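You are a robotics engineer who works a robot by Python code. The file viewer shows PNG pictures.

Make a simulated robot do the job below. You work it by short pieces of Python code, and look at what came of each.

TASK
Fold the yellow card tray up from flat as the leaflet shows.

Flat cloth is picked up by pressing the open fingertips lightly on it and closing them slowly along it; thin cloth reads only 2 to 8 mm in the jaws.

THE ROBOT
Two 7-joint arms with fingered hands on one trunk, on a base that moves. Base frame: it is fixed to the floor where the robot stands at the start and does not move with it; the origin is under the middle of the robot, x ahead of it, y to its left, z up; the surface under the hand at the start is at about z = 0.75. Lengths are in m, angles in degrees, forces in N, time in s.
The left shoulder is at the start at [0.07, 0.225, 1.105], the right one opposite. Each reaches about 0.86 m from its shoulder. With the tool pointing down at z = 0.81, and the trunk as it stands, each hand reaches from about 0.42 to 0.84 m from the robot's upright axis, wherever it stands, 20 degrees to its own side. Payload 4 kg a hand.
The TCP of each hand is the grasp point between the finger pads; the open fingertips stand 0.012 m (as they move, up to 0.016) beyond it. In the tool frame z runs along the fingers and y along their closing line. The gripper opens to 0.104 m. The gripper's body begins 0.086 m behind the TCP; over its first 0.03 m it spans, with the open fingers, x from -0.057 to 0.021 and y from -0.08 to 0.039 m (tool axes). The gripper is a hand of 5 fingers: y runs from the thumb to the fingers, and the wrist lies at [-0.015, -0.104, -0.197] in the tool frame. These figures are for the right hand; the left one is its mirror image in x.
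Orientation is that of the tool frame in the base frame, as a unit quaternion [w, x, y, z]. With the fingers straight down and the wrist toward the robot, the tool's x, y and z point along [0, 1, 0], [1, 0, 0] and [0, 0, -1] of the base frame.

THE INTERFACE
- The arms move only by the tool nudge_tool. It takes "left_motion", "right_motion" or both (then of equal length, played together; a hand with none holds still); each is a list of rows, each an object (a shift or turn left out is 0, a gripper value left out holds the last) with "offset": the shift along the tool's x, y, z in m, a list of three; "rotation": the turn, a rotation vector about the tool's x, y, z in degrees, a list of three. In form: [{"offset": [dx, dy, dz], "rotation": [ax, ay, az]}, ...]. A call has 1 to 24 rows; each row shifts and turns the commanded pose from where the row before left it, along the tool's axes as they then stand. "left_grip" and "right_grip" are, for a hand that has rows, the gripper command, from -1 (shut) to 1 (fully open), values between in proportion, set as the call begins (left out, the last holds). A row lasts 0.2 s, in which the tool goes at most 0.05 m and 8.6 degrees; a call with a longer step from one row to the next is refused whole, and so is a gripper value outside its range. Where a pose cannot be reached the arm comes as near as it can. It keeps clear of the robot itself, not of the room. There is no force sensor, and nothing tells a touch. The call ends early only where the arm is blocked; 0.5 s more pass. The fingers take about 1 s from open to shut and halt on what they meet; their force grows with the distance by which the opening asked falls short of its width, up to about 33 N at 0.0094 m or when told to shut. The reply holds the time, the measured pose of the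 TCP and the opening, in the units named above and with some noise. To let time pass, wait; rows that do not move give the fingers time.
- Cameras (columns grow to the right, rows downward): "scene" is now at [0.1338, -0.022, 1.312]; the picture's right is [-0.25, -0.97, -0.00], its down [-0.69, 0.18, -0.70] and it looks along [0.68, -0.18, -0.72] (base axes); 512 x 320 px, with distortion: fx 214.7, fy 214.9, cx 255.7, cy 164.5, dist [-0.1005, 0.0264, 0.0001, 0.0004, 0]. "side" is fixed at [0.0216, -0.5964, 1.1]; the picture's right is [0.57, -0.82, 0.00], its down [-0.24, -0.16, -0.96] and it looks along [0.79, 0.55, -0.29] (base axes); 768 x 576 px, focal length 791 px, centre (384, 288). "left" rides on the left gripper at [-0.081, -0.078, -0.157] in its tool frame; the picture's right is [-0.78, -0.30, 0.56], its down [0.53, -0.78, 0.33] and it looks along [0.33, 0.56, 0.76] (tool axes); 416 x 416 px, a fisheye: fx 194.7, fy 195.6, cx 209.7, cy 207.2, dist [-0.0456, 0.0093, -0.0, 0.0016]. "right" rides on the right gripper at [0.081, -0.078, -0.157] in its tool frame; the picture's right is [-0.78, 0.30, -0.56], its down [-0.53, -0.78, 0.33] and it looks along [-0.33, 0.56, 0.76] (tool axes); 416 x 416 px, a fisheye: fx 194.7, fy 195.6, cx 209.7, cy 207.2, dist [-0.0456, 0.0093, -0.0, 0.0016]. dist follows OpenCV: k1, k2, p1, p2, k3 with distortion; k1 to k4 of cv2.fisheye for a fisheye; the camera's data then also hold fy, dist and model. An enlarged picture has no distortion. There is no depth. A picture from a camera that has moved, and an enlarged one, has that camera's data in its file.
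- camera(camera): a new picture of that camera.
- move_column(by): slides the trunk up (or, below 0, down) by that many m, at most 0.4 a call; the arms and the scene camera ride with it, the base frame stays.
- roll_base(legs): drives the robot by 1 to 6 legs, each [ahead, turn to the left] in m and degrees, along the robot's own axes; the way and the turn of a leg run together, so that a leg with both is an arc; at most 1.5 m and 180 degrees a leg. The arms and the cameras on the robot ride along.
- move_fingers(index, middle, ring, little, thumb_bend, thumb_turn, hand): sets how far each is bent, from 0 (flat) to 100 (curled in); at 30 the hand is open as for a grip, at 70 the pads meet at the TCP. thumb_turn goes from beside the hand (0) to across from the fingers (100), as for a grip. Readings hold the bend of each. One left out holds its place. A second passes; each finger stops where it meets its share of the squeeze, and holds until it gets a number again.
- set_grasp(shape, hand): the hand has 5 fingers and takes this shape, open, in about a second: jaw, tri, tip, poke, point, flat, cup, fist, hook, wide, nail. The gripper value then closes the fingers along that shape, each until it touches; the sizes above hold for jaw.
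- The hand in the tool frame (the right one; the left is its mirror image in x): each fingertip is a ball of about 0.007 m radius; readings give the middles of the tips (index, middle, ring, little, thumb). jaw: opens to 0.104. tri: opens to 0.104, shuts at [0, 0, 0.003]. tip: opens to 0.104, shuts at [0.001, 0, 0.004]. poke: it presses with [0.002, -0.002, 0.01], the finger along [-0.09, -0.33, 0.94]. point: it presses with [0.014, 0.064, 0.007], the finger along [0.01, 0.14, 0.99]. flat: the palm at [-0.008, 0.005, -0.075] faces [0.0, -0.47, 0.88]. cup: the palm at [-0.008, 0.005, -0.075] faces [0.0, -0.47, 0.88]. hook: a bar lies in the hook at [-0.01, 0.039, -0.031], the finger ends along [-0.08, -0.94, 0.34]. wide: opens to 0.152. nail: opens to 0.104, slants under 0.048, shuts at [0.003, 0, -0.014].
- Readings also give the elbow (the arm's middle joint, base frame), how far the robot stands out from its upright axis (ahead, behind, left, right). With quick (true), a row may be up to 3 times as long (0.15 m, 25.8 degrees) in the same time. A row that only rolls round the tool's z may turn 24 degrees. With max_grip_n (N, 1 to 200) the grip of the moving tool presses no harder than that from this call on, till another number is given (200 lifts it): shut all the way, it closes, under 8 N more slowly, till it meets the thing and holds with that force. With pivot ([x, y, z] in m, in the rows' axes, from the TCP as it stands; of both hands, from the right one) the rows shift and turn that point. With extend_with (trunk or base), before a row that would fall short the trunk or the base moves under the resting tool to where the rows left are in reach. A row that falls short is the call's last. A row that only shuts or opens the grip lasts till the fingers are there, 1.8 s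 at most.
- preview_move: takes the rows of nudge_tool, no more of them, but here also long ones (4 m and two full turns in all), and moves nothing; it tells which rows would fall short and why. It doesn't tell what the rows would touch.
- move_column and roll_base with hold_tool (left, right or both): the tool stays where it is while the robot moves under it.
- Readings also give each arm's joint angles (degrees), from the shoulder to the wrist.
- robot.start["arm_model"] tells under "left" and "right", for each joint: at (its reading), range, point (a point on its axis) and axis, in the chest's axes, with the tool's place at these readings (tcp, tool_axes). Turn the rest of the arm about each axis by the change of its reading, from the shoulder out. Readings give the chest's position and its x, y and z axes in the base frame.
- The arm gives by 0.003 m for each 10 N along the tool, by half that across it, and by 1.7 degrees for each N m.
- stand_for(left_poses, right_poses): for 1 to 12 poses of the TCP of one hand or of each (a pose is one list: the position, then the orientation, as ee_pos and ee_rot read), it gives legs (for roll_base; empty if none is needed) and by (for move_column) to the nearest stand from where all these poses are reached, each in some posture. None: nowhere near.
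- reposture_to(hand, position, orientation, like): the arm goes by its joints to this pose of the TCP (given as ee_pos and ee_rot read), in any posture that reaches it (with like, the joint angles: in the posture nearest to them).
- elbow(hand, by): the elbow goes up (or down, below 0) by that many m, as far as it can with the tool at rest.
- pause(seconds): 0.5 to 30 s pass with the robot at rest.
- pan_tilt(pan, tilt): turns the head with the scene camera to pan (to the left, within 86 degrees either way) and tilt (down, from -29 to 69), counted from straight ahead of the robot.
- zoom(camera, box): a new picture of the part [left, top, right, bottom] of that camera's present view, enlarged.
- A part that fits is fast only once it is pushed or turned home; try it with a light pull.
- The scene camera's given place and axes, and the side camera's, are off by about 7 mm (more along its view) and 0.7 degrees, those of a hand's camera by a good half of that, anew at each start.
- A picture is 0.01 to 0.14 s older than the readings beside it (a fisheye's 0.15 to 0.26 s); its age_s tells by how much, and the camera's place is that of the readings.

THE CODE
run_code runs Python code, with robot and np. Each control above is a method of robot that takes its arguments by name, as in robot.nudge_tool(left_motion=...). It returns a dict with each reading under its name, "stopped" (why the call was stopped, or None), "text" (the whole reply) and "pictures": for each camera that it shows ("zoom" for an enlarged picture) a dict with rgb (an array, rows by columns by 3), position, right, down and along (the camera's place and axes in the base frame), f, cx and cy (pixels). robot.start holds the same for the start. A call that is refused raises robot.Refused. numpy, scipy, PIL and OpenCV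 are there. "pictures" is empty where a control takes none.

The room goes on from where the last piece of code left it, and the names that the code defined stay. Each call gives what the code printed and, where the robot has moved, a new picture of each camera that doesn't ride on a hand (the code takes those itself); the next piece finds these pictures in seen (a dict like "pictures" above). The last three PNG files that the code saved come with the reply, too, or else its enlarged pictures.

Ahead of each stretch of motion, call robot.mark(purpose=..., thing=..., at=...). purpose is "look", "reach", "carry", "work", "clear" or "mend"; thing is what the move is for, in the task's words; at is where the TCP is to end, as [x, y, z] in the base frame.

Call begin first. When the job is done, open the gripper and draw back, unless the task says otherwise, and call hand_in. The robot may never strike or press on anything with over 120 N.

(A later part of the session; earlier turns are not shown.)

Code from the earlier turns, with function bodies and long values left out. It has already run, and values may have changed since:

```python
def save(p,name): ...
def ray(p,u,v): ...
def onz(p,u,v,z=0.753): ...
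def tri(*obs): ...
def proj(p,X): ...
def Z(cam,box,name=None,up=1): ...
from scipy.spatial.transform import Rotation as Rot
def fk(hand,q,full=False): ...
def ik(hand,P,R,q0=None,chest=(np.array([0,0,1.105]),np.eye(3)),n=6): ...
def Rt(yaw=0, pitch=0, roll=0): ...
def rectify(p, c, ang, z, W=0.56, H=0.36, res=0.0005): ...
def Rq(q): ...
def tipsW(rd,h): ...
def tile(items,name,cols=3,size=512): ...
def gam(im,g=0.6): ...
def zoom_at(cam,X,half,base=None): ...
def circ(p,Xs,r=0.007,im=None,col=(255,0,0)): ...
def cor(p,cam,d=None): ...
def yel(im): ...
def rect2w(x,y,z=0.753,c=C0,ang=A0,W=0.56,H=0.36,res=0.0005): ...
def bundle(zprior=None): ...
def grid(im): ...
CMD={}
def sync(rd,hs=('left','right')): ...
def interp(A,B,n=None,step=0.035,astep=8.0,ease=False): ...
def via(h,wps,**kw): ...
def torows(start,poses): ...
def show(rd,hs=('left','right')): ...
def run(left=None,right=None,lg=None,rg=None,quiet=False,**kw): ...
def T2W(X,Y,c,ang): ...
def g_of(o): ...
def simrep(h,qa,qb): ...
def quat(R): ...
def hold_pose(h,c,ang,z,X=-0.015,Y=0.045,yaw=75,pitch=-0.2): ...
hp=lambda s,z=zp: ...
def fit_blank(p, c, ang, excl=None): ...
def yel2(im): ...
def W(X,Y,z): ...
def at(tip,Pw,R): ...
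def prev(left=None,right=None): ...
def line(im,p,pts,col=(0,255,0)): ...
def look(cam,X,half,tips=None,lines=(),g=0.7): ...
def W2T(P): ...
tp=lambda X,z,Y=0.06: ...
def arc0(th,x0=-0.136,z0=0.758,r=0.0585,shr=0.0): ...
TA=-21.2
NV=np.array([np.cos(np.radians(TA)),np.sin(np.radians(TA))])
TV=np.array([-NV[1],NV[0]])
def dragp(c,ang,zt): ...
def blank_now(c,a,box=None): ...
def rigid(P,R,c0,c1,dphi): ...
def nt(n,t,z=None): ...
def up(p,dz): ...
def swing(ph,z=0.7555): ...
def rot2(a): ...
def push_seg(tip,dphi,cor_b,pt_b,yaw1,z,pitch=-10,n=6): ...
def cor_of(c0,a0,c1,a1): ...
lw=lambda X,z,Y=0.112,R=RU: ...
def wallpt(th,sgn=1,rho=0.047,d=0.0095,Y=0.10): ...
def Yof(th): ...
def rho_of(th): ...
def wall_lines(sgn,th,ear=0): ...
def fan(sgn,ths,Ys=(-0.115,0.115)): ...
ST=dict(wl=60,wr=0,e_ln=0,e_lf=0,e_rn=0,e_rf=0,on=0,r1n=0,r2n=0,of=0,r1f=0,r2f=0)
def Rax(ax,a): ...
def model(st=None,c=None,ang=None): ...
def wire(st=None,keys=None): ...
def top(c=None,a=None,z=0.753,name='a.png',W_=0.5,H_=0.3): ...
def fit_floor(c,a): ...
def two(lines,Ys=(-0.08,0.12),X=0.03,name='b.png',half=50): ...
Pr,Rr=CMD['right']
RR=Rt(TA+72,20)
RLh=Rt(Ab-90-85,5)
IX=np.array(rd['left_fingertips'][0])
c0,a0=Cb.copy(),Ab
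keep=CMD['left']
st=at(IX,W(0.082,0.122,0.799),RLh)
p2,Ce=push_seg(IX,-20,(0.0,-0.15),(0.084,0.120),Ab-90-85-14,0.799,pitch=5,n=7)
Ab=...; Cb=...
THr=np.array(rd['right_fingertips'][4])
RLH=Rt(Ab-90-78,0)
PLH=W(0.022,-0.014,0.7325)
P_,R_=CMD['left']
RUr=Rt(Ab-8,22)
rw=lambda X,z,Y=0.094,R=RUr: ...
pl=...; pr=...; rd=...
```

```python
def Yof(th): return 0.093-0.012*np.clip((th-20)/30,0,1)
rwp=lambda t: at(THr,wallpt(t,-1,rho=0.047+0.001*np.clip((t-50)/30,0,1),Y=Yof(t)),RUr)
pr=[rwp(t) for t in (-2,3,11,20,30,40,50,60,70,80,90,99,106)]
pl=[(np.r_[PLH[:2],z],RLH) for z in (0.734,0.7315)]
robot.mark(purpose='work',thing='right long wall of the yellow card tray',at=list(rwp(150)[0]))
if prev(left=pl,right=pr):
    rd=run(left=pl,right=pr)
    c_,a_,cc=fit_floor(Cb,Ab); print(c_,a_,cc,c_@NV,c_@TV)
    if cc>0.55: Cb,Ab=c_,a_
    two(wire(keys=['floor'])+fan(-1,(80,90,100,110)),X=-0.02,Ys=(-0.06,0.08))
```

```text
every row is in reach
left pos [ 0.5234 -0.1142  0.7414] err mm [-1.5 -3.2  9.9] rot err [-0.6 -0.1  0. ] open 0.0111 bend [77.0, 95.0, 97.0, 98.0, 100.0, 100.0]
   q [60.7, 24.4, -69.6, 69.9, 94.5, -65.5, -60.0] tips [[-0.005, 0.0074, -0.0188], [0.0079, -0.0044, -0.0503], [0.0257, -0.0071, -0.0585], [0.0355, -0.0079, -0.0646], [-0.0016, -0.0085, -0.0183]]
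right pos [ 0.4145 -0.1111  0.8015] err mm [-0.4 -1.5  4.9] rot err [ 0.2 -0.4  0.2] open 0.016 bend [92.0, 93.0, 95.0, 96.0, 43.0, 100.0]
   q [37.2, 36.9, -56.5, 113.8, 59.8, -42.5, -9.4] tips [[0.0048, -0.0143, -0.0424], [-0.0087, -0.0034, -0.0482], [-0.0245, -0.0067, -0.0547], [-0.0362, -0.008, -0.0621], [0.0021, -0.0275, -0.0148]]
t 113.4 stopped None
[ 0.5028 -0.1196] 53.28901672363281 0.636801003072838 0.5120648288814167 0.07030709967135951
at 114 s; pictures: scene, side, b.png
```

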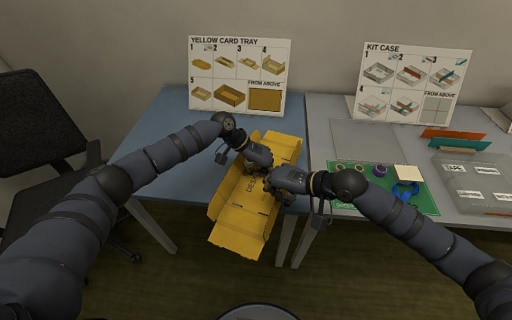

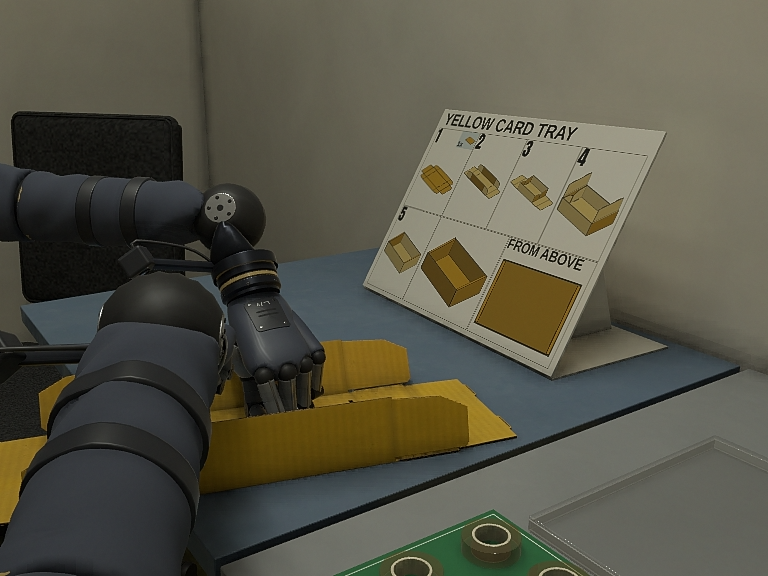

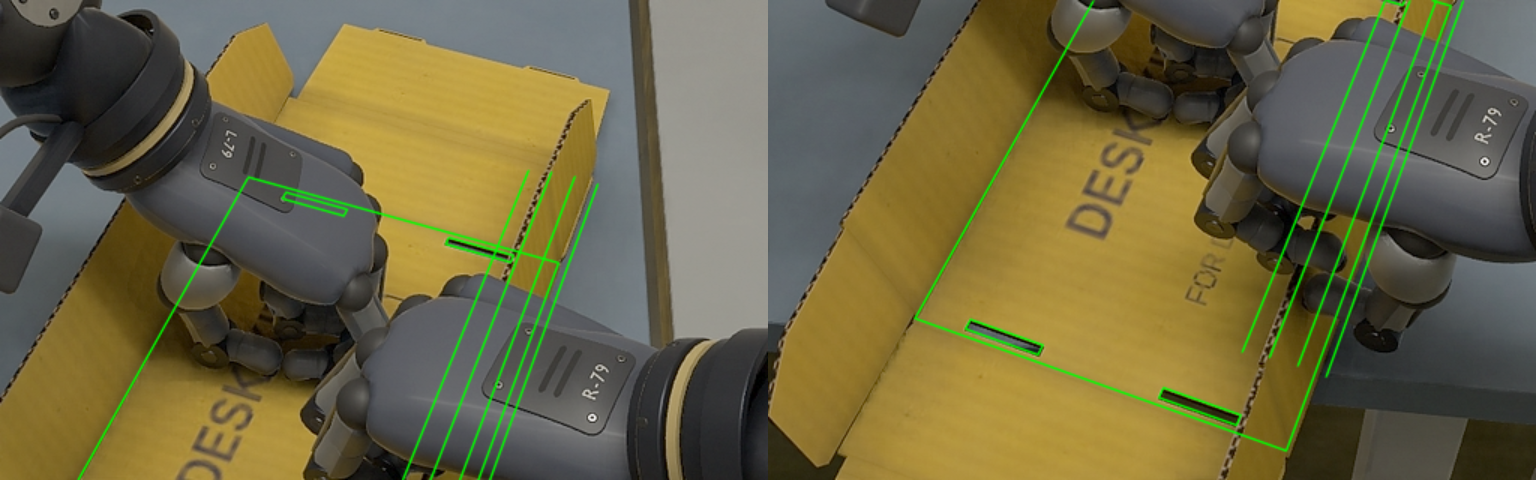

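```python
rwp=lambda t: at(THr,wallpt(t,-1,rho=0.048,Y=0.084),RUr)
rd=run(right=[rwp(t) for t in (113,123,133,141,148,152)])
print(W2T(tipsW(rd,'right')[4]))
i1=look('scene',W(-0.03,-0.08,0.78),50,None,wire(keys=['floor'])+fan(-1,(120,130,140,150)))
i0=look('side',W(-0.05,-0.10,0.78),110)
robot.mark(purpose='clear',thing='right long wall of the yellow card tray',at=list(rwp(55)[0]))
rd=run(right=[rwp(t) for t in (143,128,110,92,75,60)],left=[up(CMD['left'],0.003),up(CMD['left'],0.006)])
c_,a_,cc=fit_floor(Cb,Ab); print(c_,a_,cc,c_@NV,c_@TV)
if cc>0.55: Cb,Ab=c_,a_
tile([i1,look('scene',W(-0.03,-0.08,0.78),50,None,wire(keys=['floor'])+fan(-1,(60,70,80,90))),i0],'b.png',2)
```

```text
right pos [ 0.4339 -0.0826  0.7867] err mm [-1.  -3.6  8. ] rot err [-0.  -0.5  0. ] open 0.0154 bend [92.0, 93.0, 95.0, 96.0, 44.0, 100.0]
   q [37.4, 30.5, -58.3, 109.1, 54.8, -42.8, -7.9] tips [[0.0048, -0.0143, -0.0424], [-0.0087, -0.0034, -0.0482], [-0.0245, -0.0067, -0.0547], [-0.0362, -0.008, -0.0621], [0.0008, -0.0272, -0.0143]]
t 115.2 stopped None
[[-0.0417  0.0822  0.7896]]
left pos [ 0.5237 -0.114   0.743 ] err mm [-1.2 -3.   5.5] rot err [-0.4 -0.2 -0.1] open 0.0081 bend [76.0, 94.0, 96.0, 97.0, 100.0, 100.0]
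   q [60.9, 24.5, -69.6, 70.3, 94.2, -65.8, -59.5] tips [[-0.0044, 0.0072, -0.017], [0.0098, -0.0044, -0.0491], [0.0245, -0.0069, -0.057], [0.0368, -0.0077, -0.0627], [-0.002, -0.0089, -0.0185]]
right pos [ 0.3929 -0.1353  0.7868] err mm [-0.1 -0.   2.2] rot err [ 0.1 -0.4  0. ] open 0.0157 bend [92.0, 93.0, 95.0, 96.0, 44.0, 100.0]
   q [34.1, 42.7, -56.2, 115.8, 63.3, -38.8, -13.4] tips [[0.0041, -0.015, -0.0433], [-0.0087, -0.0034, -0.0482], [-0.0245, -0.0067, -0.0547], [-0.0362, -0.008, -0.0621], [0.0013, -0.0264, -0.0153]]
t 117.1 stopped None
[ 0.5046 -0.1154] 51.412513732910156 0.6886298203531631 0.512145976079612 0.07491029575799747
at 117 s; pictures: scene, side, b.png
```

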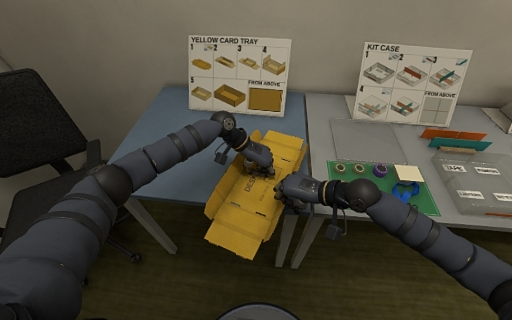

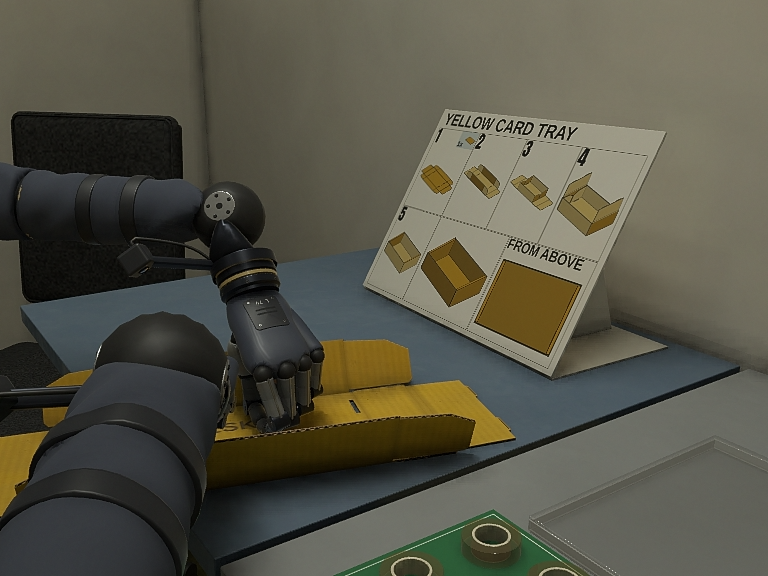

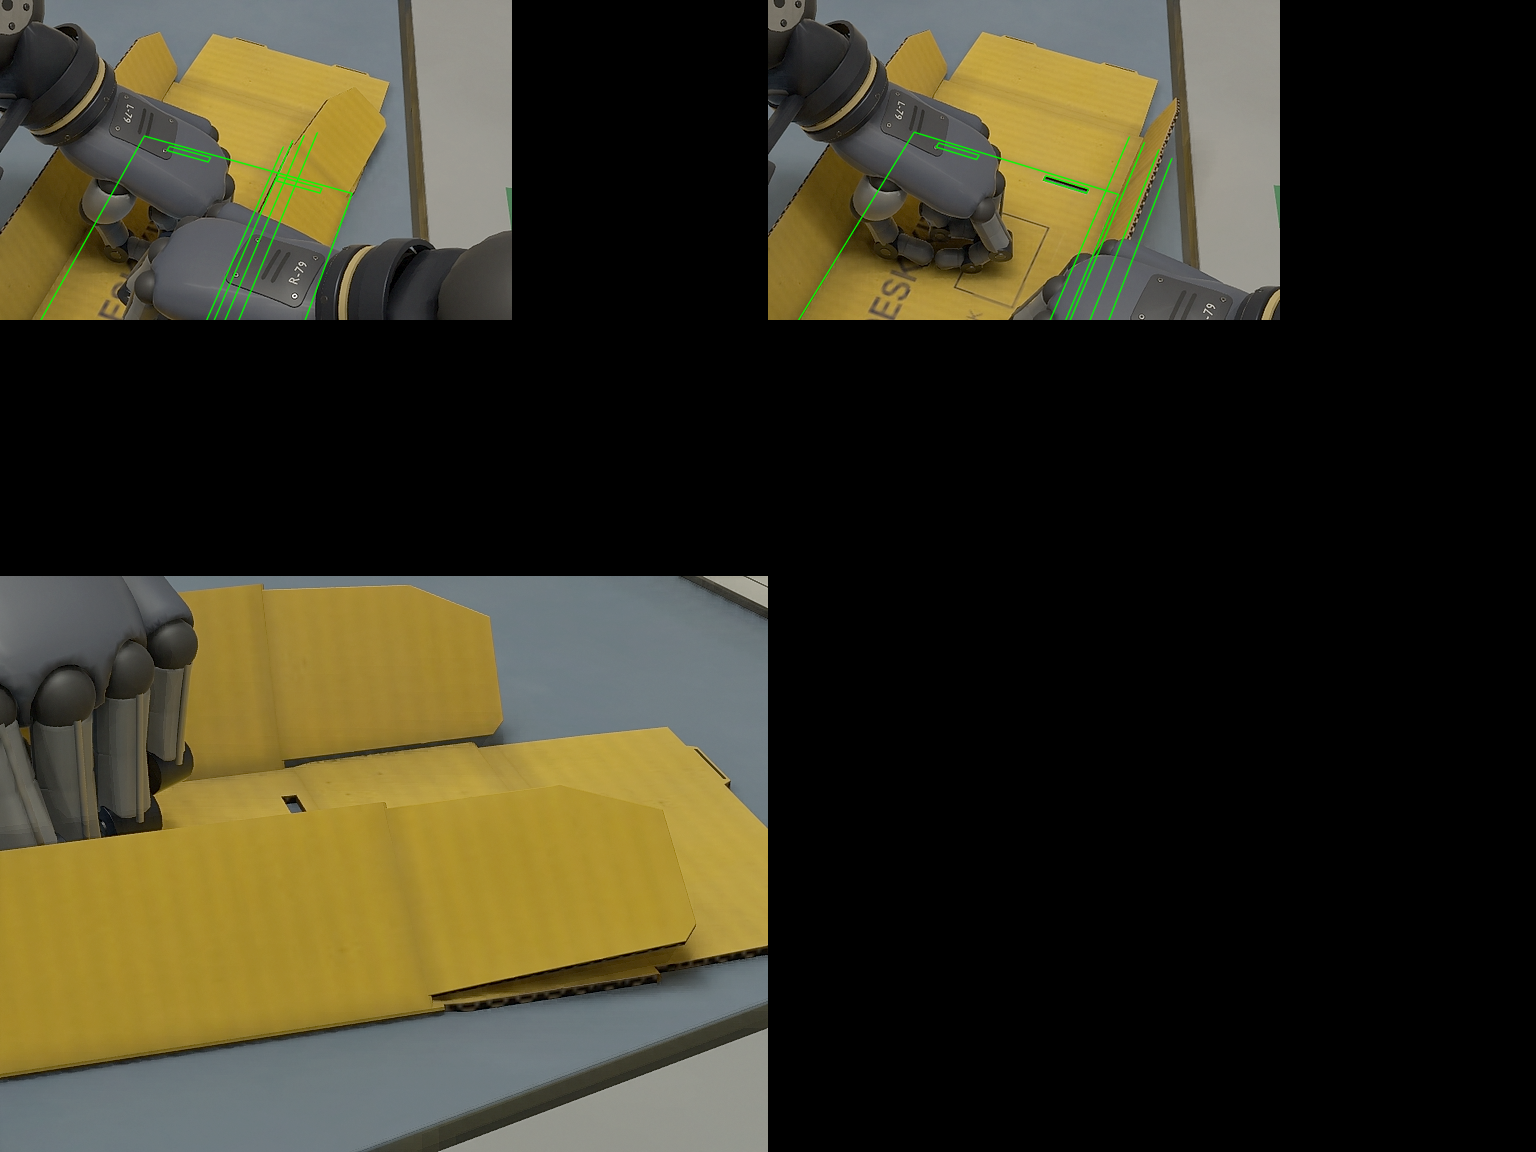

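```python
ST['wr']=69
def earpt(sx,sy,ph,th=72,s=0.047,rho=0.037,d=0.009):
    t=np.radians(th);f=np.radians(ph)
    ew=np.array([sx*np.cos(t),0,np.sin(t)]); ni=np.array([-sx*np.sin(t),0,np.cos(t)]); y=np.array([0,sy,0.])
    p=np.array([sx*.0765,sy*.115,0.7525])+rho*ew+s*(np.cos(f)*y+np.sin(f)*ni)+d*(np.sin(f)*y-np.cos(f)*ni)
    return W(*p)
RE=Rt(TA+62,-8)
robot.mark(purpose='reach',thing='near right ear of the yellow card tray',at=list(at([0.006,0.058,0.003],earpt(-1,1,-12),RE)[0]))
IXr=np.array([0.006,0.058,0.0032])
P_,R_=CMD['right']
rd=run(right=[(P_+np.r_[rot2(Ab)@[-0.02,0.005],0.010],R_),(P_+np.r_[rot2(Ab)@[-0.045,0.02],0.026],Rt(TA+64,14)),(P_+np.r_[rot2(Ab)@[-0.065,0.04],0.036],Rt(TA+63,6))],quiet=True)
rd=robot.move_fingers(index=30,hand='right')
pr=via('right',[up(at(IXr,earpt(-1,1,-22),RE),0.012)],n=5,ease=True)+[at(IXr,earpt(-1,1,-14),RE)]
if prev(right=pr):
    rd=run(right=pr); Tr=tipsW(rd,'right'); print(W2T(Tr[[0,4]]))
    tile([look('right',Tr[0],80,Tr[[0]]),look('scene',W(-0.03,0.12,0.76),70,Tr[[0]],wire())],'b.png',3)
```

```text
every row is in reach
right pos [ 0.2754 -0.1424  0.7943] err mm [ 0.7 -0.4  1.6] rot err [ 0.2 -0.1  0.2] open 0.0577 bend [42.0, 93.0, 95.0, 96.0, 43.0, 100.0]
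   q [42.6, 42.1, -62.9, 135.0, 51.2, -79.3, 17.5] tips [[0.0053, 0.0419, 0.0051], [-0.0087, -0.0034, -0.0482], [-0.0245, -0.0067, -0.0547], [-0.0362, -0.008, -0.0621], [0.0013, -0.0264, -0.0153]]
t 121.2 stopped None
[[-0.123   0.1601  0.7835]
 [-0.1875  0.1679  0.8131]]
at 121 s; pictures: scene, side, b.png
```

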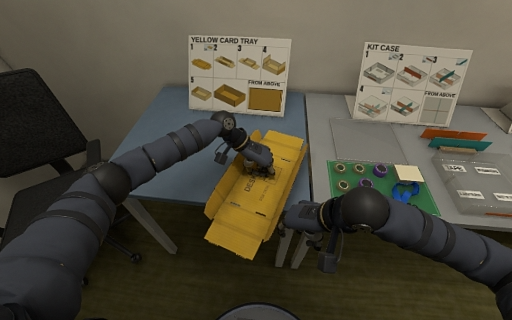

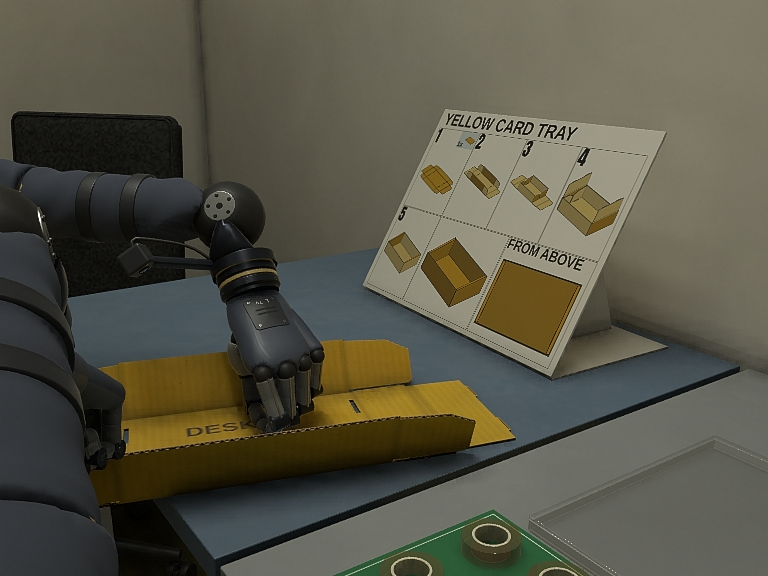

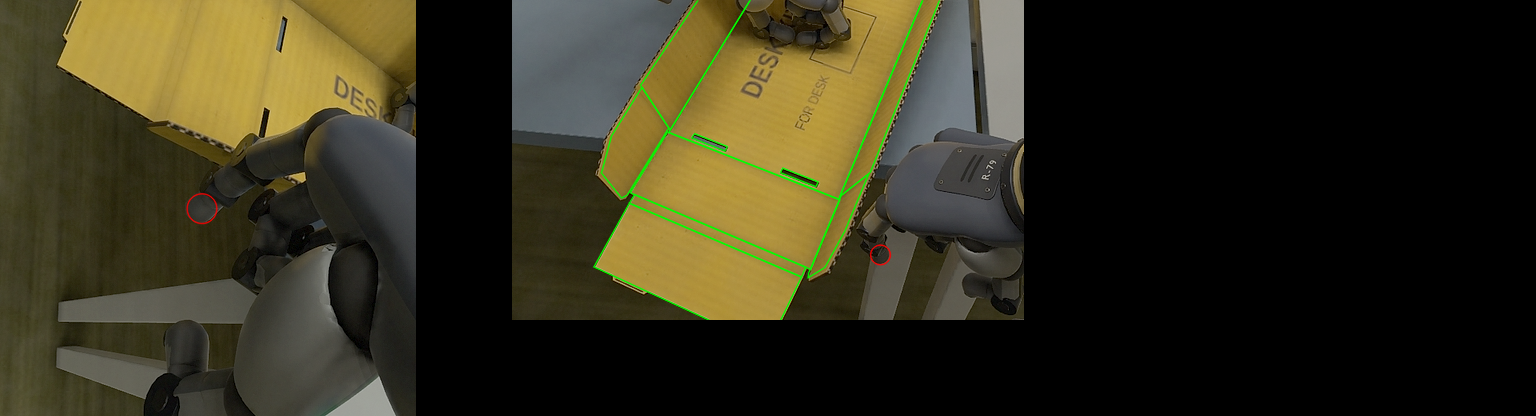

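```python
def sweep(tip,sx,sy,R,phs=(-4,10,27,45,63,81,99,116,131,143),th0=70):
    return [at(tip,earpt(sx,sy,p,th=th0+7*max(0,np.cos(np.radians(p-30)))*(p>5)),R(p) if callable(R) else R) for p in phs]
pr=sweep(IXr,-1,1,RE)
robot.mark(purpose='work',thing='near right ear of the yellow card tray',at=list(pr[-1][0]))
if prev(right=pr):
    rd=run(right=pr); Tr=tipsW(rd,'right'); print(W2T(Tr[[0,4]]))
    tile([look('right',Tr[0],80,Tr[[0]]),look('left',Tr[0],80,Tr[[0]],wire({'e_rn':140},['e_rn','floor'])),look('scene',W(-0.03,0.12,0.76),70,Tr[[0]],wire({'e_rn':140},['e_rn','floor']))],'b.png',3)
```

```text
every row is in reach
right pos [ 0.3659 -0.1504  0.8123] err mm [ 0.1 -1.3  1.7] rot err [ 0.1 -0.2  0.3] open 0.076 bend [28.0, 93.0, 95.0, 96.0, 44.0, 100.0]
   q [50.5, 33.4, -60.0, 117.8, 58.4, -79.9, 8.8] tips [[0.001, 0.0636, -0.0001], [-0.0087, -0.0034, -0.0482], [-0.0245, -0.0067, -0.0547], [-0.0362, -0.008, -0.0621], [0.0013, -0.0264, -0.0153]]
t 123.7 stopped None
[[-0.0517  0.0762  0.8038]
 [-0.1373  0.0921  0.831 ]]
at 124 s; pictures: scene, side, b.png
```

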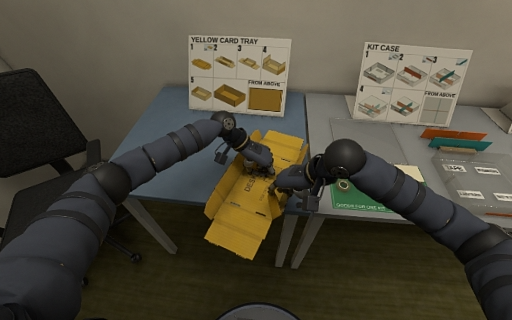

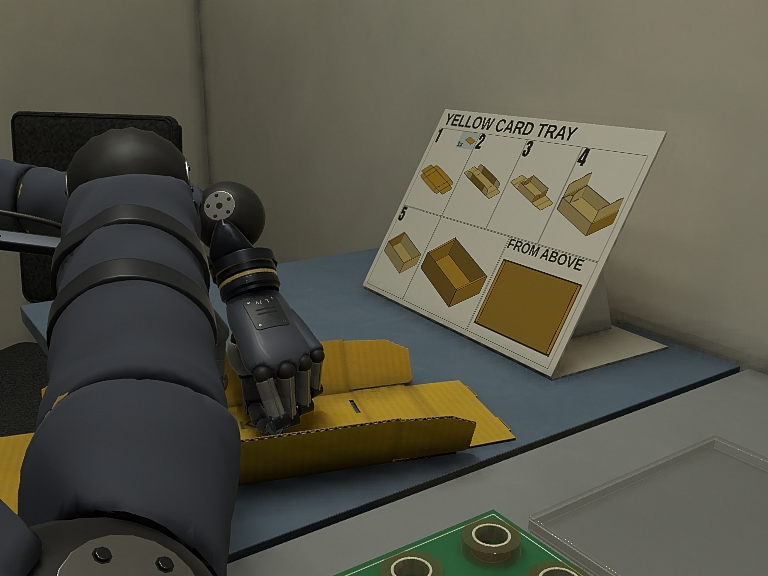

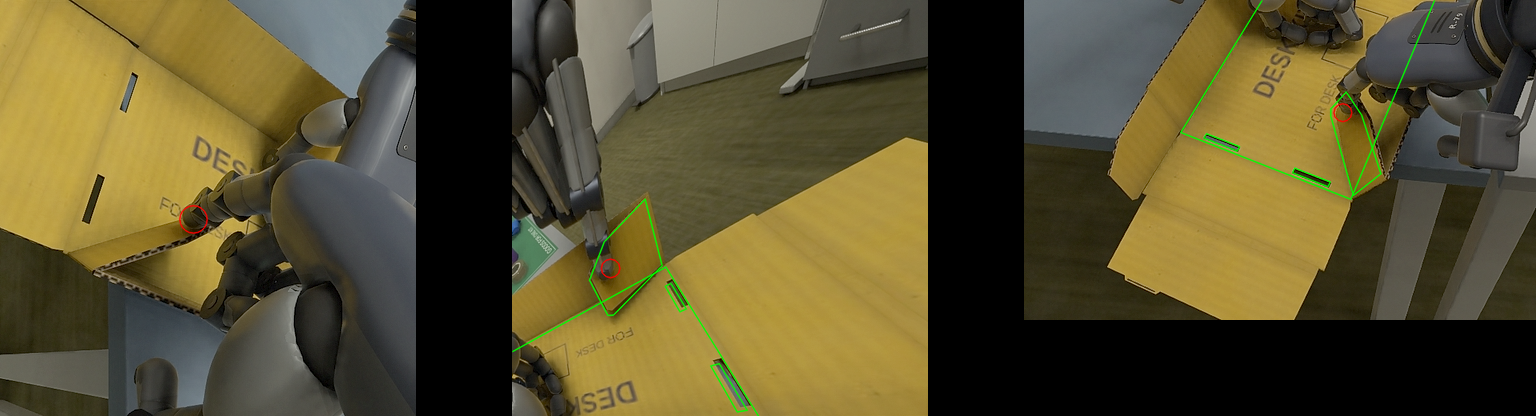

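```python
RE2=Rt(TA+52,-8)
pr=[at(IXr,earpt(-1,1,128),RE),up(at(IXr,earpt(-1,1,105),RE),0.006),up(at(IXr,earpt(-1,1,85),RE),0.020),up(at(IXr,earpt(-1,1,80),RE),0.036)]
pr+=interp(pr[-1],at(IXr,W(-0.125,-0.12,0.835),RE2),step=0.04)
pr+=[at(IXr,W(-0.125,-0.15,0.815),RE2),up(at(IXr,earpt(-1,-1,-22),RE2),0.012),at(IXr,earpt(-1,-1,-14),RE2)]
P_,R_=CMD['left']; PLH=W(0.022,0.025,0.7385)
pl=[(P_,R_)]*4+[(P_+[0,0,0.014],R_),(np.r_[(P_[:2]+PLH[:2])/2,0.756],R_),(np.r_[PLH[:2],0.754],R_),(np.r_[PLH[:2],0.745],R_),(PLH,R_)]
robot.mark(purpose='reach',thing='far right ear of the yellow card tray',at=list(pr[-1][0]))
if prev(right=pr,left=pl):
    rd=run(right=pr,left=pl); Tr=tipsW(rd,'right'); print(W2T(Tr[[0,4]]))
    c_,a_,cc=fit_floor(Cb,Ab); print(c_,a_,cc,Cb,Ab)
    if cc>0.55: Cb,Ab=c_,a_
    two(wire({'e_rn':70}),X=-0.02,Ys=(-0.10,0.10))
```

```text
every row is in reach
left pos [ 0.495  -0.0851  0.7458] err mm [-3.8 -2.5  7.3] rot err [-0.5 -0.1 -0.1] open 0.0102 bend [74.0, 93.0, 95.0, 96.0, 50.0, 100.0]
   q [59.2, 31.4, -70.9, 81.7, 93.7, -63.7, -54.8] tips [[-0.0027, 0.0121, -0.0136], [0.0091, -0.0037, -0.0472], [0.0244, -0.0075, -0.0549], [0.0353, -0.0079, -0.0621], [-0.002, -0.0121, -0.0156]]
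right pos [ 0.5136 -0.3335  0.7922] err mm [-2.2 -1.3 -0.5] rot err [ 0.  -0.1  0.1] open 0.0734 bend [31.0, 93.0, 95.0, 96.0, 44.0, 100.0]
   q [58.4, 29.4, -52.2, 72.2, 68.0, -72.4, -21.8] tips [[-0.0046, 0.0604, 0.0001], [-0.0087, -0.0034, -0.0482], [-0.0245, -0.0067, -0.0547], [-0.0362, -0.008, -0.0621], [0.0013, -0.0264, -0.0153]]
t 127.7 stopped None
[[-0.1105 -0.1684  0.7838]
 [-0.1869 -0.1335  0.811 ]]
[ 0.5048 -0.1157] 51.47035598754883 0.6093002059899076 [ 0.5046 -0.1154] 51.412513732910156
at 128 s; pictures: scene, side, b.png
```

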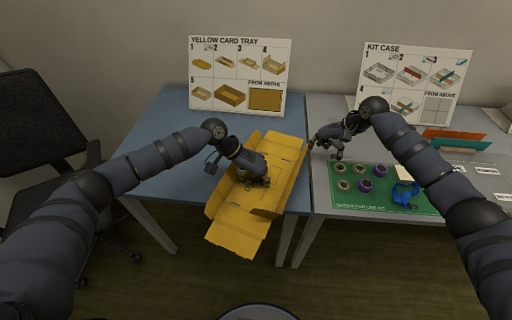

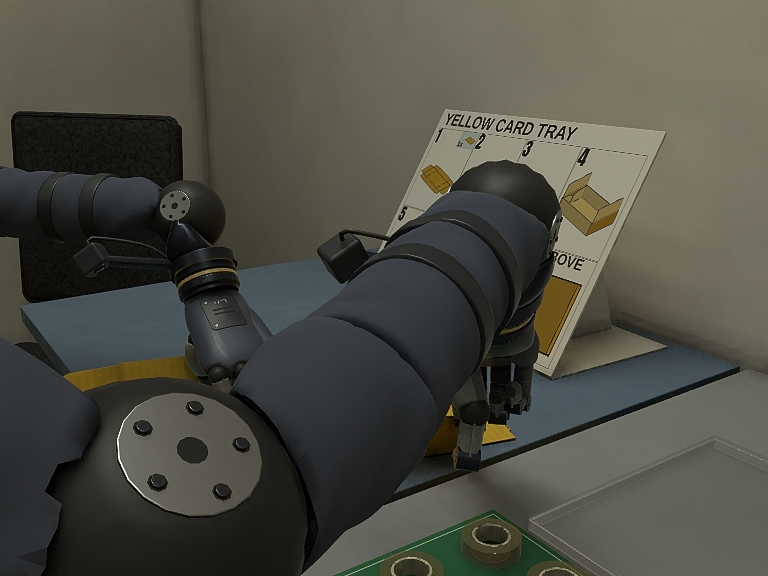

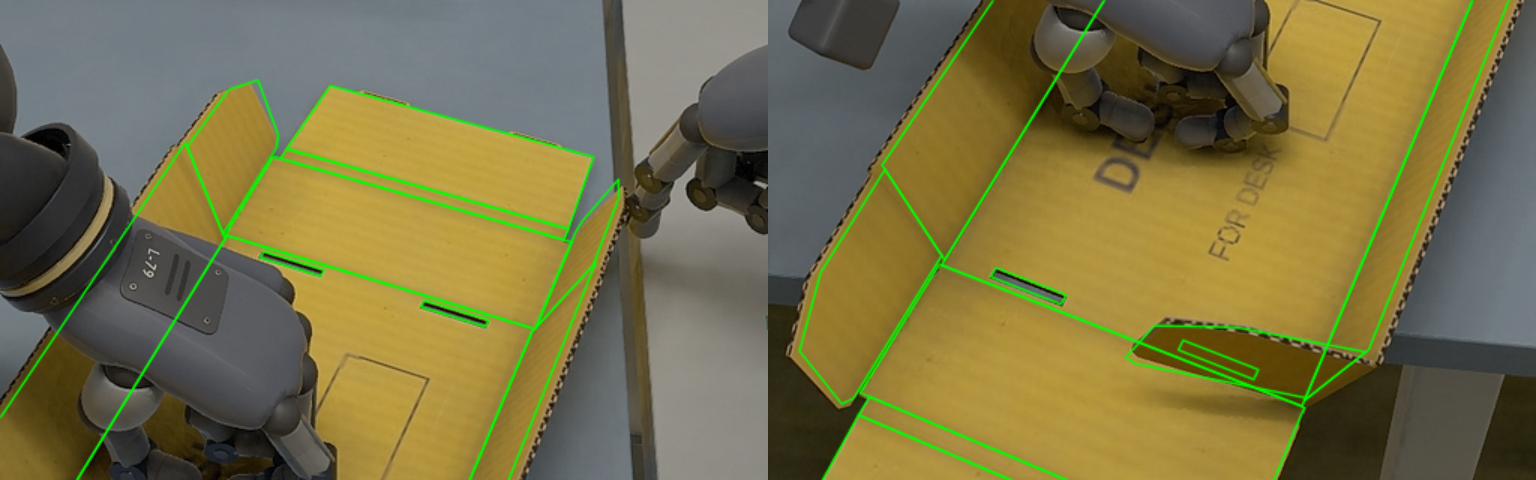

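```python
ST['e_rn']=76
IXr=np.array([-0.004,0.060,0.0005])
pr=sweep(IXr,-1,-1,lambda p:Rt(TA+52+18*p/143,-8),phs=(-4,10,27,45,63,81,99,116,131,144))
robot.mark(purpose='work',thing='far right ear of the yellow card tray',at=list(pr[-1][0]))
if prev(right=pr):
    rd=run(right=pr); Tr=tipsW(rd,'right'); print(W2T(Tr[[0,4]]))
    tile([look('right',Tr[0],80,Tr[[0]],wire({'e_rf':140},['e_rf','floor'])),look('scene',W(-0.03,-0.1,0.76),50,Tr[[0]],wire({'e_rf':140},['e_rf','floor']))],'b.png',3)
```

```text
every row is in reach
right pos [ 0.4931 -0.2557  0.8085] err mm [ 1.1 -2.6  0.4] rot err [ 0.3 -0.4 -0. ] open 0.0736 bend [30.0, 93.0, 95.0, 96.0, 44.0, 100.0]
   q [58.8, 27.2, -54.8, 80.7, 72.8, -76.9, -28.5] tips [[-0.0046, 0.0604, 0.0001], [-0.0087, -0.0034, -0.0482], [-0.0245, -0.0067, -0.0547], [-0.0362, -0.008, -0.0621], [0.0013, -0.0264, -0.0153]]
t 130.2 stopped None
[[-0.0572 -0.0853  0.8005]
 [-0.1409 -0.0757  0.8271]]
at 130 s; pictures: scene, side, b.png
```

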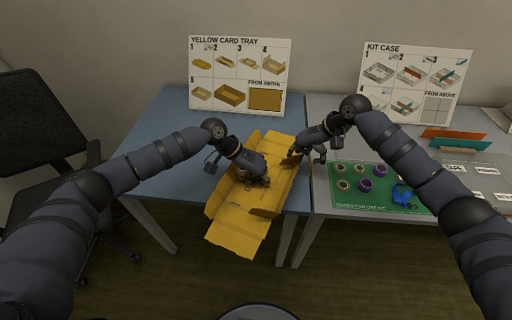

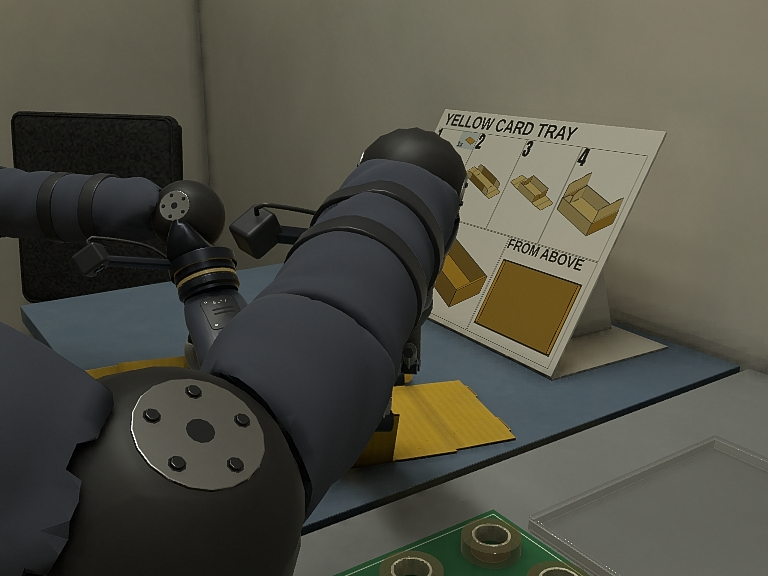

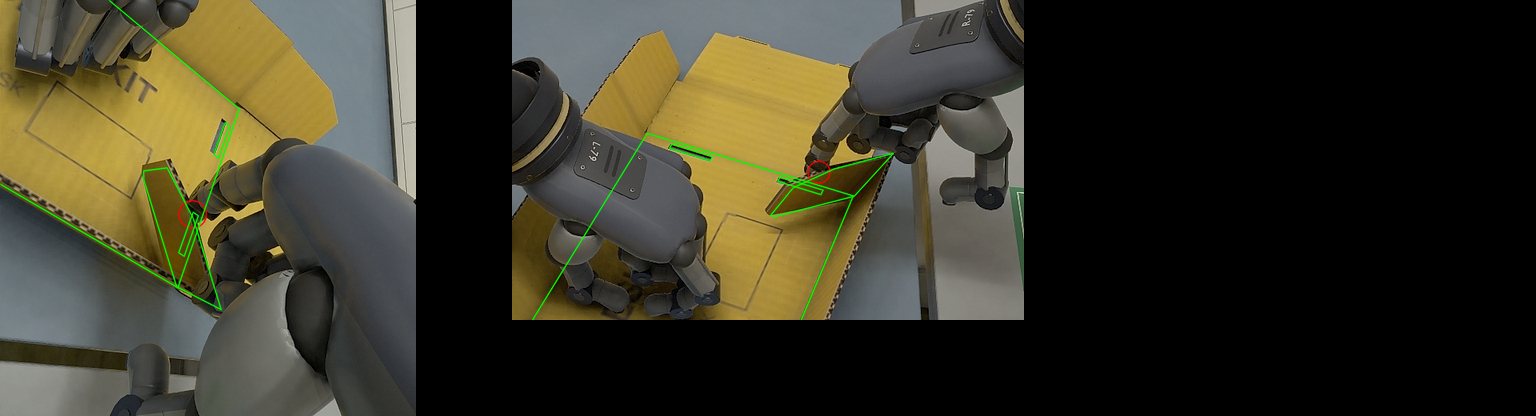

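```python
ST['e_rf']=73
R_=CMD['right'][1]
RRH=Rt(Ab-10,0); PRH=W(-0.018,0.005,0.7385)
pr=[at(IXr,earpt(-1,-1,128),R_),up(at(IXr,earpt(-1,-1,105),R_),0.006),up(at(IXr,earpt(-1,-1,85),R_),0.020),up(at(IXr,earpt(-1,-1,80),R_),0.036)]
IXl=np.array([-0.001,0.058,0.0035]); RE3=Rt(TA-42,-18)
P_,Rl=CMD['left']
pl=[(P_,Rl)]*3+[(P_+[0,0,0.015],Rl)]
robot.mark(purpose='clear',thing='far right ear of the yellow card tray',at=list(pr[-1][0]))
rd=run(right=pr,left=pl,quiet=True)
pl=[(P_+[0,0,0.05],Rl),(P_+np.r_[rot2(Ab)@[0.012,0],0.08],Rl)]
pl+=interp(pl[-1],at(IXl,W(0.135,-0.10,0.84),RE3),step=0.04)
pr=interp(CMD['right'],(np.r_[W(-0.05,-0.02,0)[:2],0.83],RRH),n=len(pl),ease=True)
pl2=[at(IXl,W(0.132,-0.135,0.825),RE3),at(IXl,W(0.128,-0.155,0.808),RE3),up(at(IXl,earpt(1,-1,-22),RE3),0.010),at(IXl,earpt(1,-1,-15),RE3)]
pr2=[(np.r_[W(-0.028,-0.005,0)[:2],0.815],RRH),(np.r_[PRH[:2],0.79],RRH),(np.r_[PRH[:2],0.765],RRH),(np.r_[PRH[:2],0.749],RRH),(np.r_[PRH[:2],0.742],RRH),(PRH,RRH)]
print(len(pl))
robot.mark(purpose='reach',thing='far left ear of the yellow card tray',at=list(pl2[-1][0]))
if prev(right=pr+pr2,left=pl+pl2):
    rd=run(right=pr[:2],left=pl[:2],rg=g_of(0.02),quiet=True)
    rd=run(right=pr[2:]+pr2,left=pl[2:]+pl2,lg=1.0); Tl=tipsW(rd,'left'); print(W2T(Tl[[0,4]])); print(W2T(tipsW(rd,'right')[[0,4]]))
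    c_,a_,cc=fit_floor(Cb,Ab); print(c_,a_,cc,Cb,Ab)
    if cc>0.55: Cb,Ab=c_,a_
    two(wire(),X=0.02,Ys=(-0.10,0.10))
```

```text
9
every row is in reach
left pos [ 0.6715 -0.0819  0.8026] err mm [-0.6 -0.8  0.1] rot err [-0.1 -0.1 -0.4] open 0.0999 bend [30.0, 93.0, 95.0, 96.0, 15.0, 97.0]
   q [77.1, 14.2, -75.1, 41.7, 78.7, -69.9, -17.6] tips [[-0.0011, 0.0584, 0.0022], [0.0091, -0.0037, -0.0472], [0.0244, -0.0075, -0.0549], [0.0353, -0.0079, -0.0621], [0.0, -0.0586, 0.0011]]
right pos [ 0.4906 -0.1263  0.7451] err mm [0.9 0.4 6.6] rot err [ 0.2 -0.4 -0. ] open 0.0198 bend [72.0, 93.0, 95.0, 96.0, 50.0, 100.0]
   q [48.5, 19.6, -60.2, 88.7, 55.3, -62.4, -7.9] tips [[0.0033, 0.0154, -0.0138], [-0.0098, -0.0028, -0.047], [-0.0245, -0.0067, -0.0547], [-0.0361, -0.0082, -0.0627], [0.0017, -0.0182, -0.0152]]
t 137.1 stopped None
[[ 0.1061 -0.1587  0.7826]
 [ 0.154  -0.0585  0.8195]]
[[-0.0015  0.0051  0.759 ]
 [-0.0349  0.0094  0.7602]]
[ 0.5046 -0.1168] 51.49390411376953 0.5194703442163637 [ 0.5048 -0.1157] 51.47035598754883
at 137 s; pictures: scene, side, b.png
```

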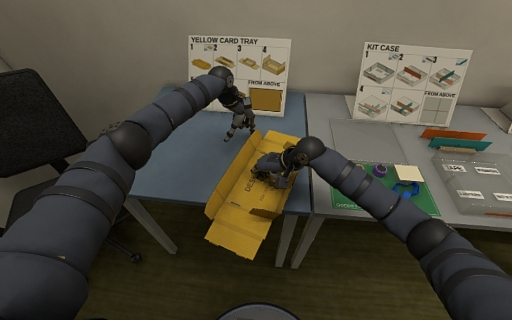

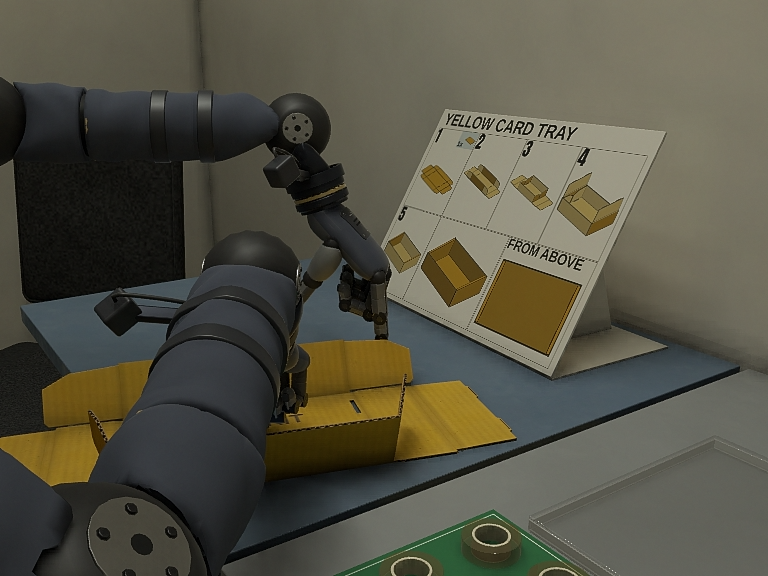

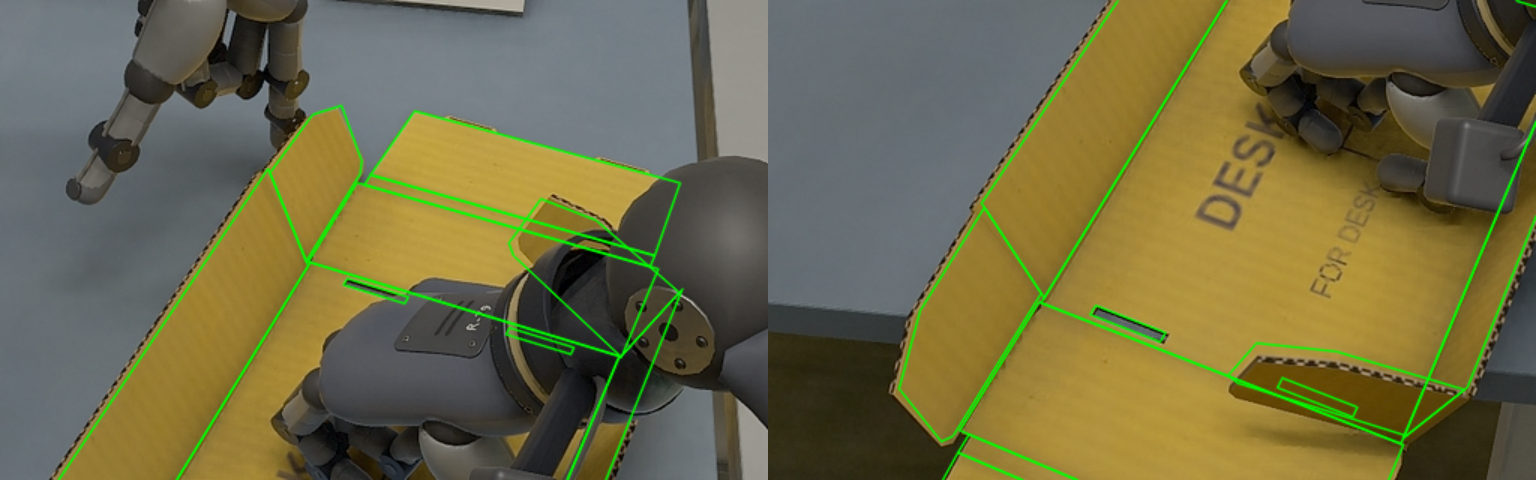

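```python
ST['e_rf']=71;ST['e_rn']=71
IXl=np.array([0.001,0.0584,0.0022])
pl=sweep(IXl,1,-1,lambda p:Rt(TA-42-14*max(p,0)/143,-18),phs=(-6,10,27,45,63,81,99,116,131,144))
robot.mark(purpose='work',thing='far left ear of the yellow card tray',at=list(pl[-1][0]))
if prev(left=pl):
    rd=run(left=pl); Tl=tipsW(rd,'left'); print(W2T(Tl[[0,4]]))
    i1=look('left',Tl[0],80,Tl[[0]],wire({'e_lf':140},['e_lf','floor']))
    R_=CMD['left'][1]; RE4=Rt(TA-85,-16)
    pl=[at(IXl,earpt(1,-1,128),R_),up(at(IXl,earpt(1,-1,105),R_),0.006),up(at(IXl,earpt(1,-1,85),R_),0.020),up(at(IXl,earpt(1,-1,80),R_),0.036)]
    pl+=interp(pl[-1],at(IXl,W(0.085,-0.08,0.838),Rt(TA-62,-18)),step=0.04)
    pl+=interp(pl[-1],at(IXl,W(0.13,0.12,0.832),RE4),step=0.042)
    pl+=[at(IXl,W(0.13,0.15,0.812),RE4),up(at(IXl,earpt(1,1,-26),RE4),0.012),at(IXl,earpt(1,1,-20),RE4)]
    robot.mark(purpose='reach',thing='near left ear of the yellow card tray',at=list(pl[-1][0]))
    if prev(left=pl+sweep(IXl,1,1,RE4)):
        rd=run(left=pl); Tl=tipsW(rd,'left'); print(W2T(Tl[[0,4]]))
        tile([i1,look('scene',W(0.02,0.0,0.76),90,Tl[[0]],wire({'e_lf':71}))],'b.png',2)
```

```text
every row is in reach
left pos [ 0.5893 -0.0689  0.8178] err mm [-1.9  0.7 -1.5] rot err [ 0.2  0.  -0.1] open 0.0999 bend [30.0, 93.0, 95.0, 96.0, 15.0, 97.0]
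   q [75.4, 26.4, -76.9, 71.9, 79.9, -73.7, -13.2] tips [[-0.0001, 0.0586, 0.0022], [0.0091, -0.0037, -0.0472], [0.0244, -0.0075, -0.0549], [0.0353, -0.0079, -0.0621], [0.0, -0.0586, 0.0011]]
t 139.6 stopped None
[[ 0.0546 -0.0797  0.7974]
 [ 0.1244  0.0066  0.835 ]]
every row is in reach
left pos [0.4654 0.1206 0.7983] err mm [-1.1 -1.6 -0. ] rot err [ 0.   0.1 -0.2] open 0.095 bend [33.0, 93.0, 95.0, 96.0, 33.0, 100.0]
   q [62.3, 63.5, -72.7, 113.3, 89.2, -71.3, -39.7] tips [[0.0, 0.0538, 0.004], [0.0091, -0.0037, -0.0472], [0.0244, -0.0075, -0.0549], [0.0353, -0.0079, -0.0621], [0.0006, -0.0598, 0.0016]]
t 142.9 stopped None
[[0.1134 0.1589 0.7796]
 [0.2142 0.1993 0.8133]]
at 143 s; pictures: scene, side, b.png
```

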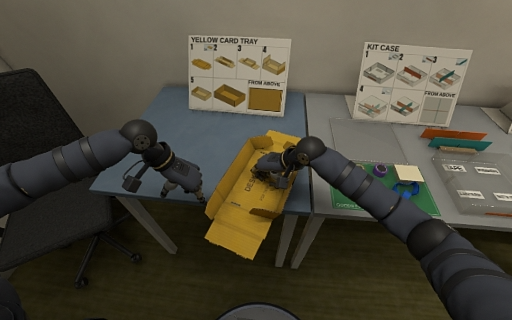

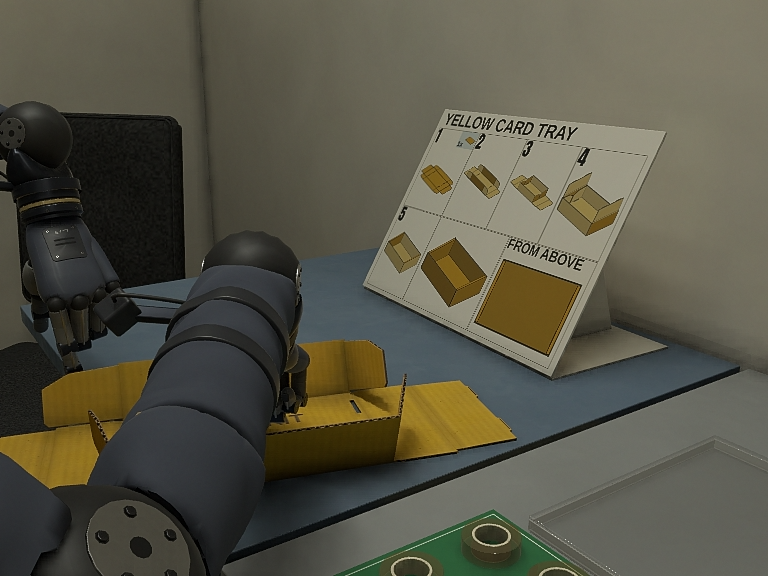

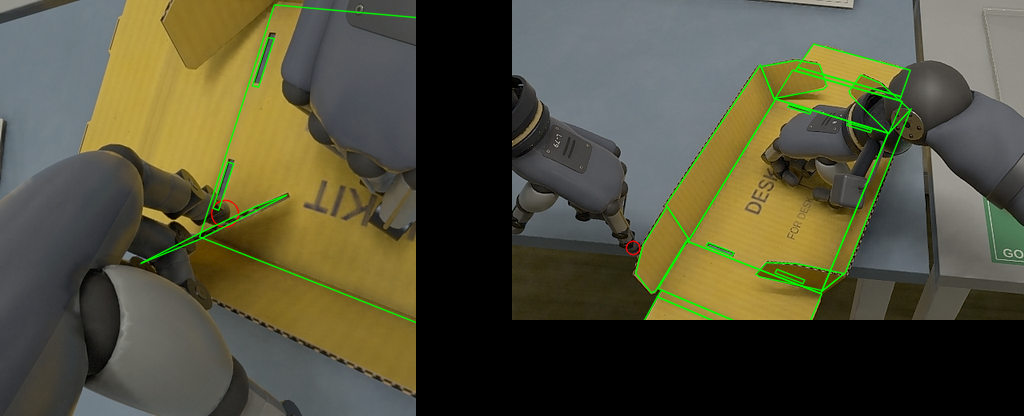

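```python
ST['e_lf']=71
IXl=np.array([-0.002,0.056,0.003])
pl=sweep(IXl,1,1,lambda p:Rt(TA-85+15*max(p,0)/143,-16),phs=(-8,10,27,45,63,81,99,116,131,144))
robot.mark(purpose='work',thing='near left ear of the yellow card tray',at=list(pl[-1][0]))
if prev(left=pl):
    rd=run(left=pl); Tl=tipsW(rd,'left'); print(W2T(Tl[[0,4]]))
    i1=look('left',Tl[0],80,Tl[[0]],wire({'e_ln':140},['e_ln','floor']))
    R_=CMD['left'][1]
    pl=[at(IXl,earpt(1,1,128),R_),up(at(IXl,earpt(1,1,105),R_),0.006),up(at(IXl,earpt(1,1,85),R_),0.020),up(at(IXl,earpt(1,1,80),R_),0.036)]
    pl+=interp(pl[-1],(nt(0.365,0.285,0.85),Rt(TA-58,12)),ease=True)
    # right hand: let go of the floor, come over the right wall
    RPW=Rt(Ab,20); t=np.radians(69)
    def wallw(sx,rho,Y,th=69): t=np.radians(th); return W(sx*(0.0765+rho*np.cos(t)+0.001),Y,0.752+rho*np.sin(t))
    PIN=np.array([0.002,0,-0.0145])
    gp_=at(PIN,wallw(-1,0.048,0.0),RPW)
    P_,Rr=CMD['right']
    pr=[(P_,Rr)]*4+[(P_+[0,0,0.02],Rr),(P_+[0,0,0.05],Rr@Rot.from_euler('x',-4,degrees=True).as_matrix())]
    pr+=interp(pr[-1],(gp_[0]+np.r_[rot2(Ab)@[0.02,0],0.034],Rt(Ab-3,12)),n=2)+[(gp_[0]-gp_[1][:,2]*0.026,Rt(Ab-1,18))]
    robot.mark(purpose='reach',thing='right long wall of the yellow card tray',at=list(gp_[0]))
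    if prev(left=pl,right=pr):
        rd=run(left=pl,right=pr,quiet=True)
        rd=run(right=[(gp_[0]-gp_[1][:,2]*d,gp_[1]) for d in (0.022,0.013,0.005,0)],left=[CMD['left']],rg=g_of(0.03),lg=g_of(0.046))
        Tr=tipsW(rd,'right'); print(W2T(Tr[[0,4]]))
        tile([i1,look('right',Tr[[0,4]].mean(0),60,Tr[[0,4]]),look('scene',W(0.02,0.0,0.76),90,Tr[[0,4]],wire({'e_ln':71}))],'b.png',3)
```

```text
every row is in reach
left pos [0.4782 0.0326 0.8161] err mm [-0.3  0.  -1.4] rot err [ 0.2 -0.1  0. ] open 0.0958 bend [31.0, 93.0, 95.0, 96.0, 35.0, 97.0]
   q [67.1, 49.6, -73.5, 108.8, 80.7, -73.3, -14.3] tips [[-0.0003, 0.0563, 0.0034], [0.0091, -0.0037, -0.0472], [0.0244, -0.0075, -0.0549], [0.0353, -0.0079, -0.0621], [0.0004, -0.0589, 0.0016]]
t 146.1 stopped None
[[0.0571 0.0811 0.7971]
 [0.1449 0.1476 0.831 ]]
every row is in reach
left pos [0.4432 0.1341 0.8497] err mm [-0.2  0.4 -0.3] rot err [ 0.5  0.1 -0.2] open 0.0458 bend [63.0, 93.0, 95.0, 97.0, 39.0, 100.0]
   q [50.7, 88.9, -67.7, 127.1, 105.9, -32.9, -36.1] tips [[-0.0006, 0.0285, -0.0141], [0.0089, -0.0043, -0.0484], [0.0251, -0.0064, -0.0551], [0.0365, -0.0073, -0.0632], [-0.0002, -0.0288, -0.0135]]
right pos [ 0.4503 -0.186   0.7824] err mm [-0.1  1.1 -0.8] rot err [-0.1 -0.  -0. ] open 0.0293 bend [70.0, 93.0, 95.0, 96.0, 50.0, 100.0]
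   q [37.6, 35.5, -47.2, 97.3, 83.0, -50.8, -39.5] tips [[0.0023, 0.0215, -0.0125], [-0.0098, -0.0028, -0.047], [-0.0245, -0.0067, -0.0547], [-0.0361, -0.0082, -0.0627], [0.0018, -0.0235, -0.0148]]
t 151.0 stopped None
[[-0.073   0.0012  0.8015]
 [-0.1161  0.0007  0.7883]]
at 151 s; pictures: scene, side, b.png
```

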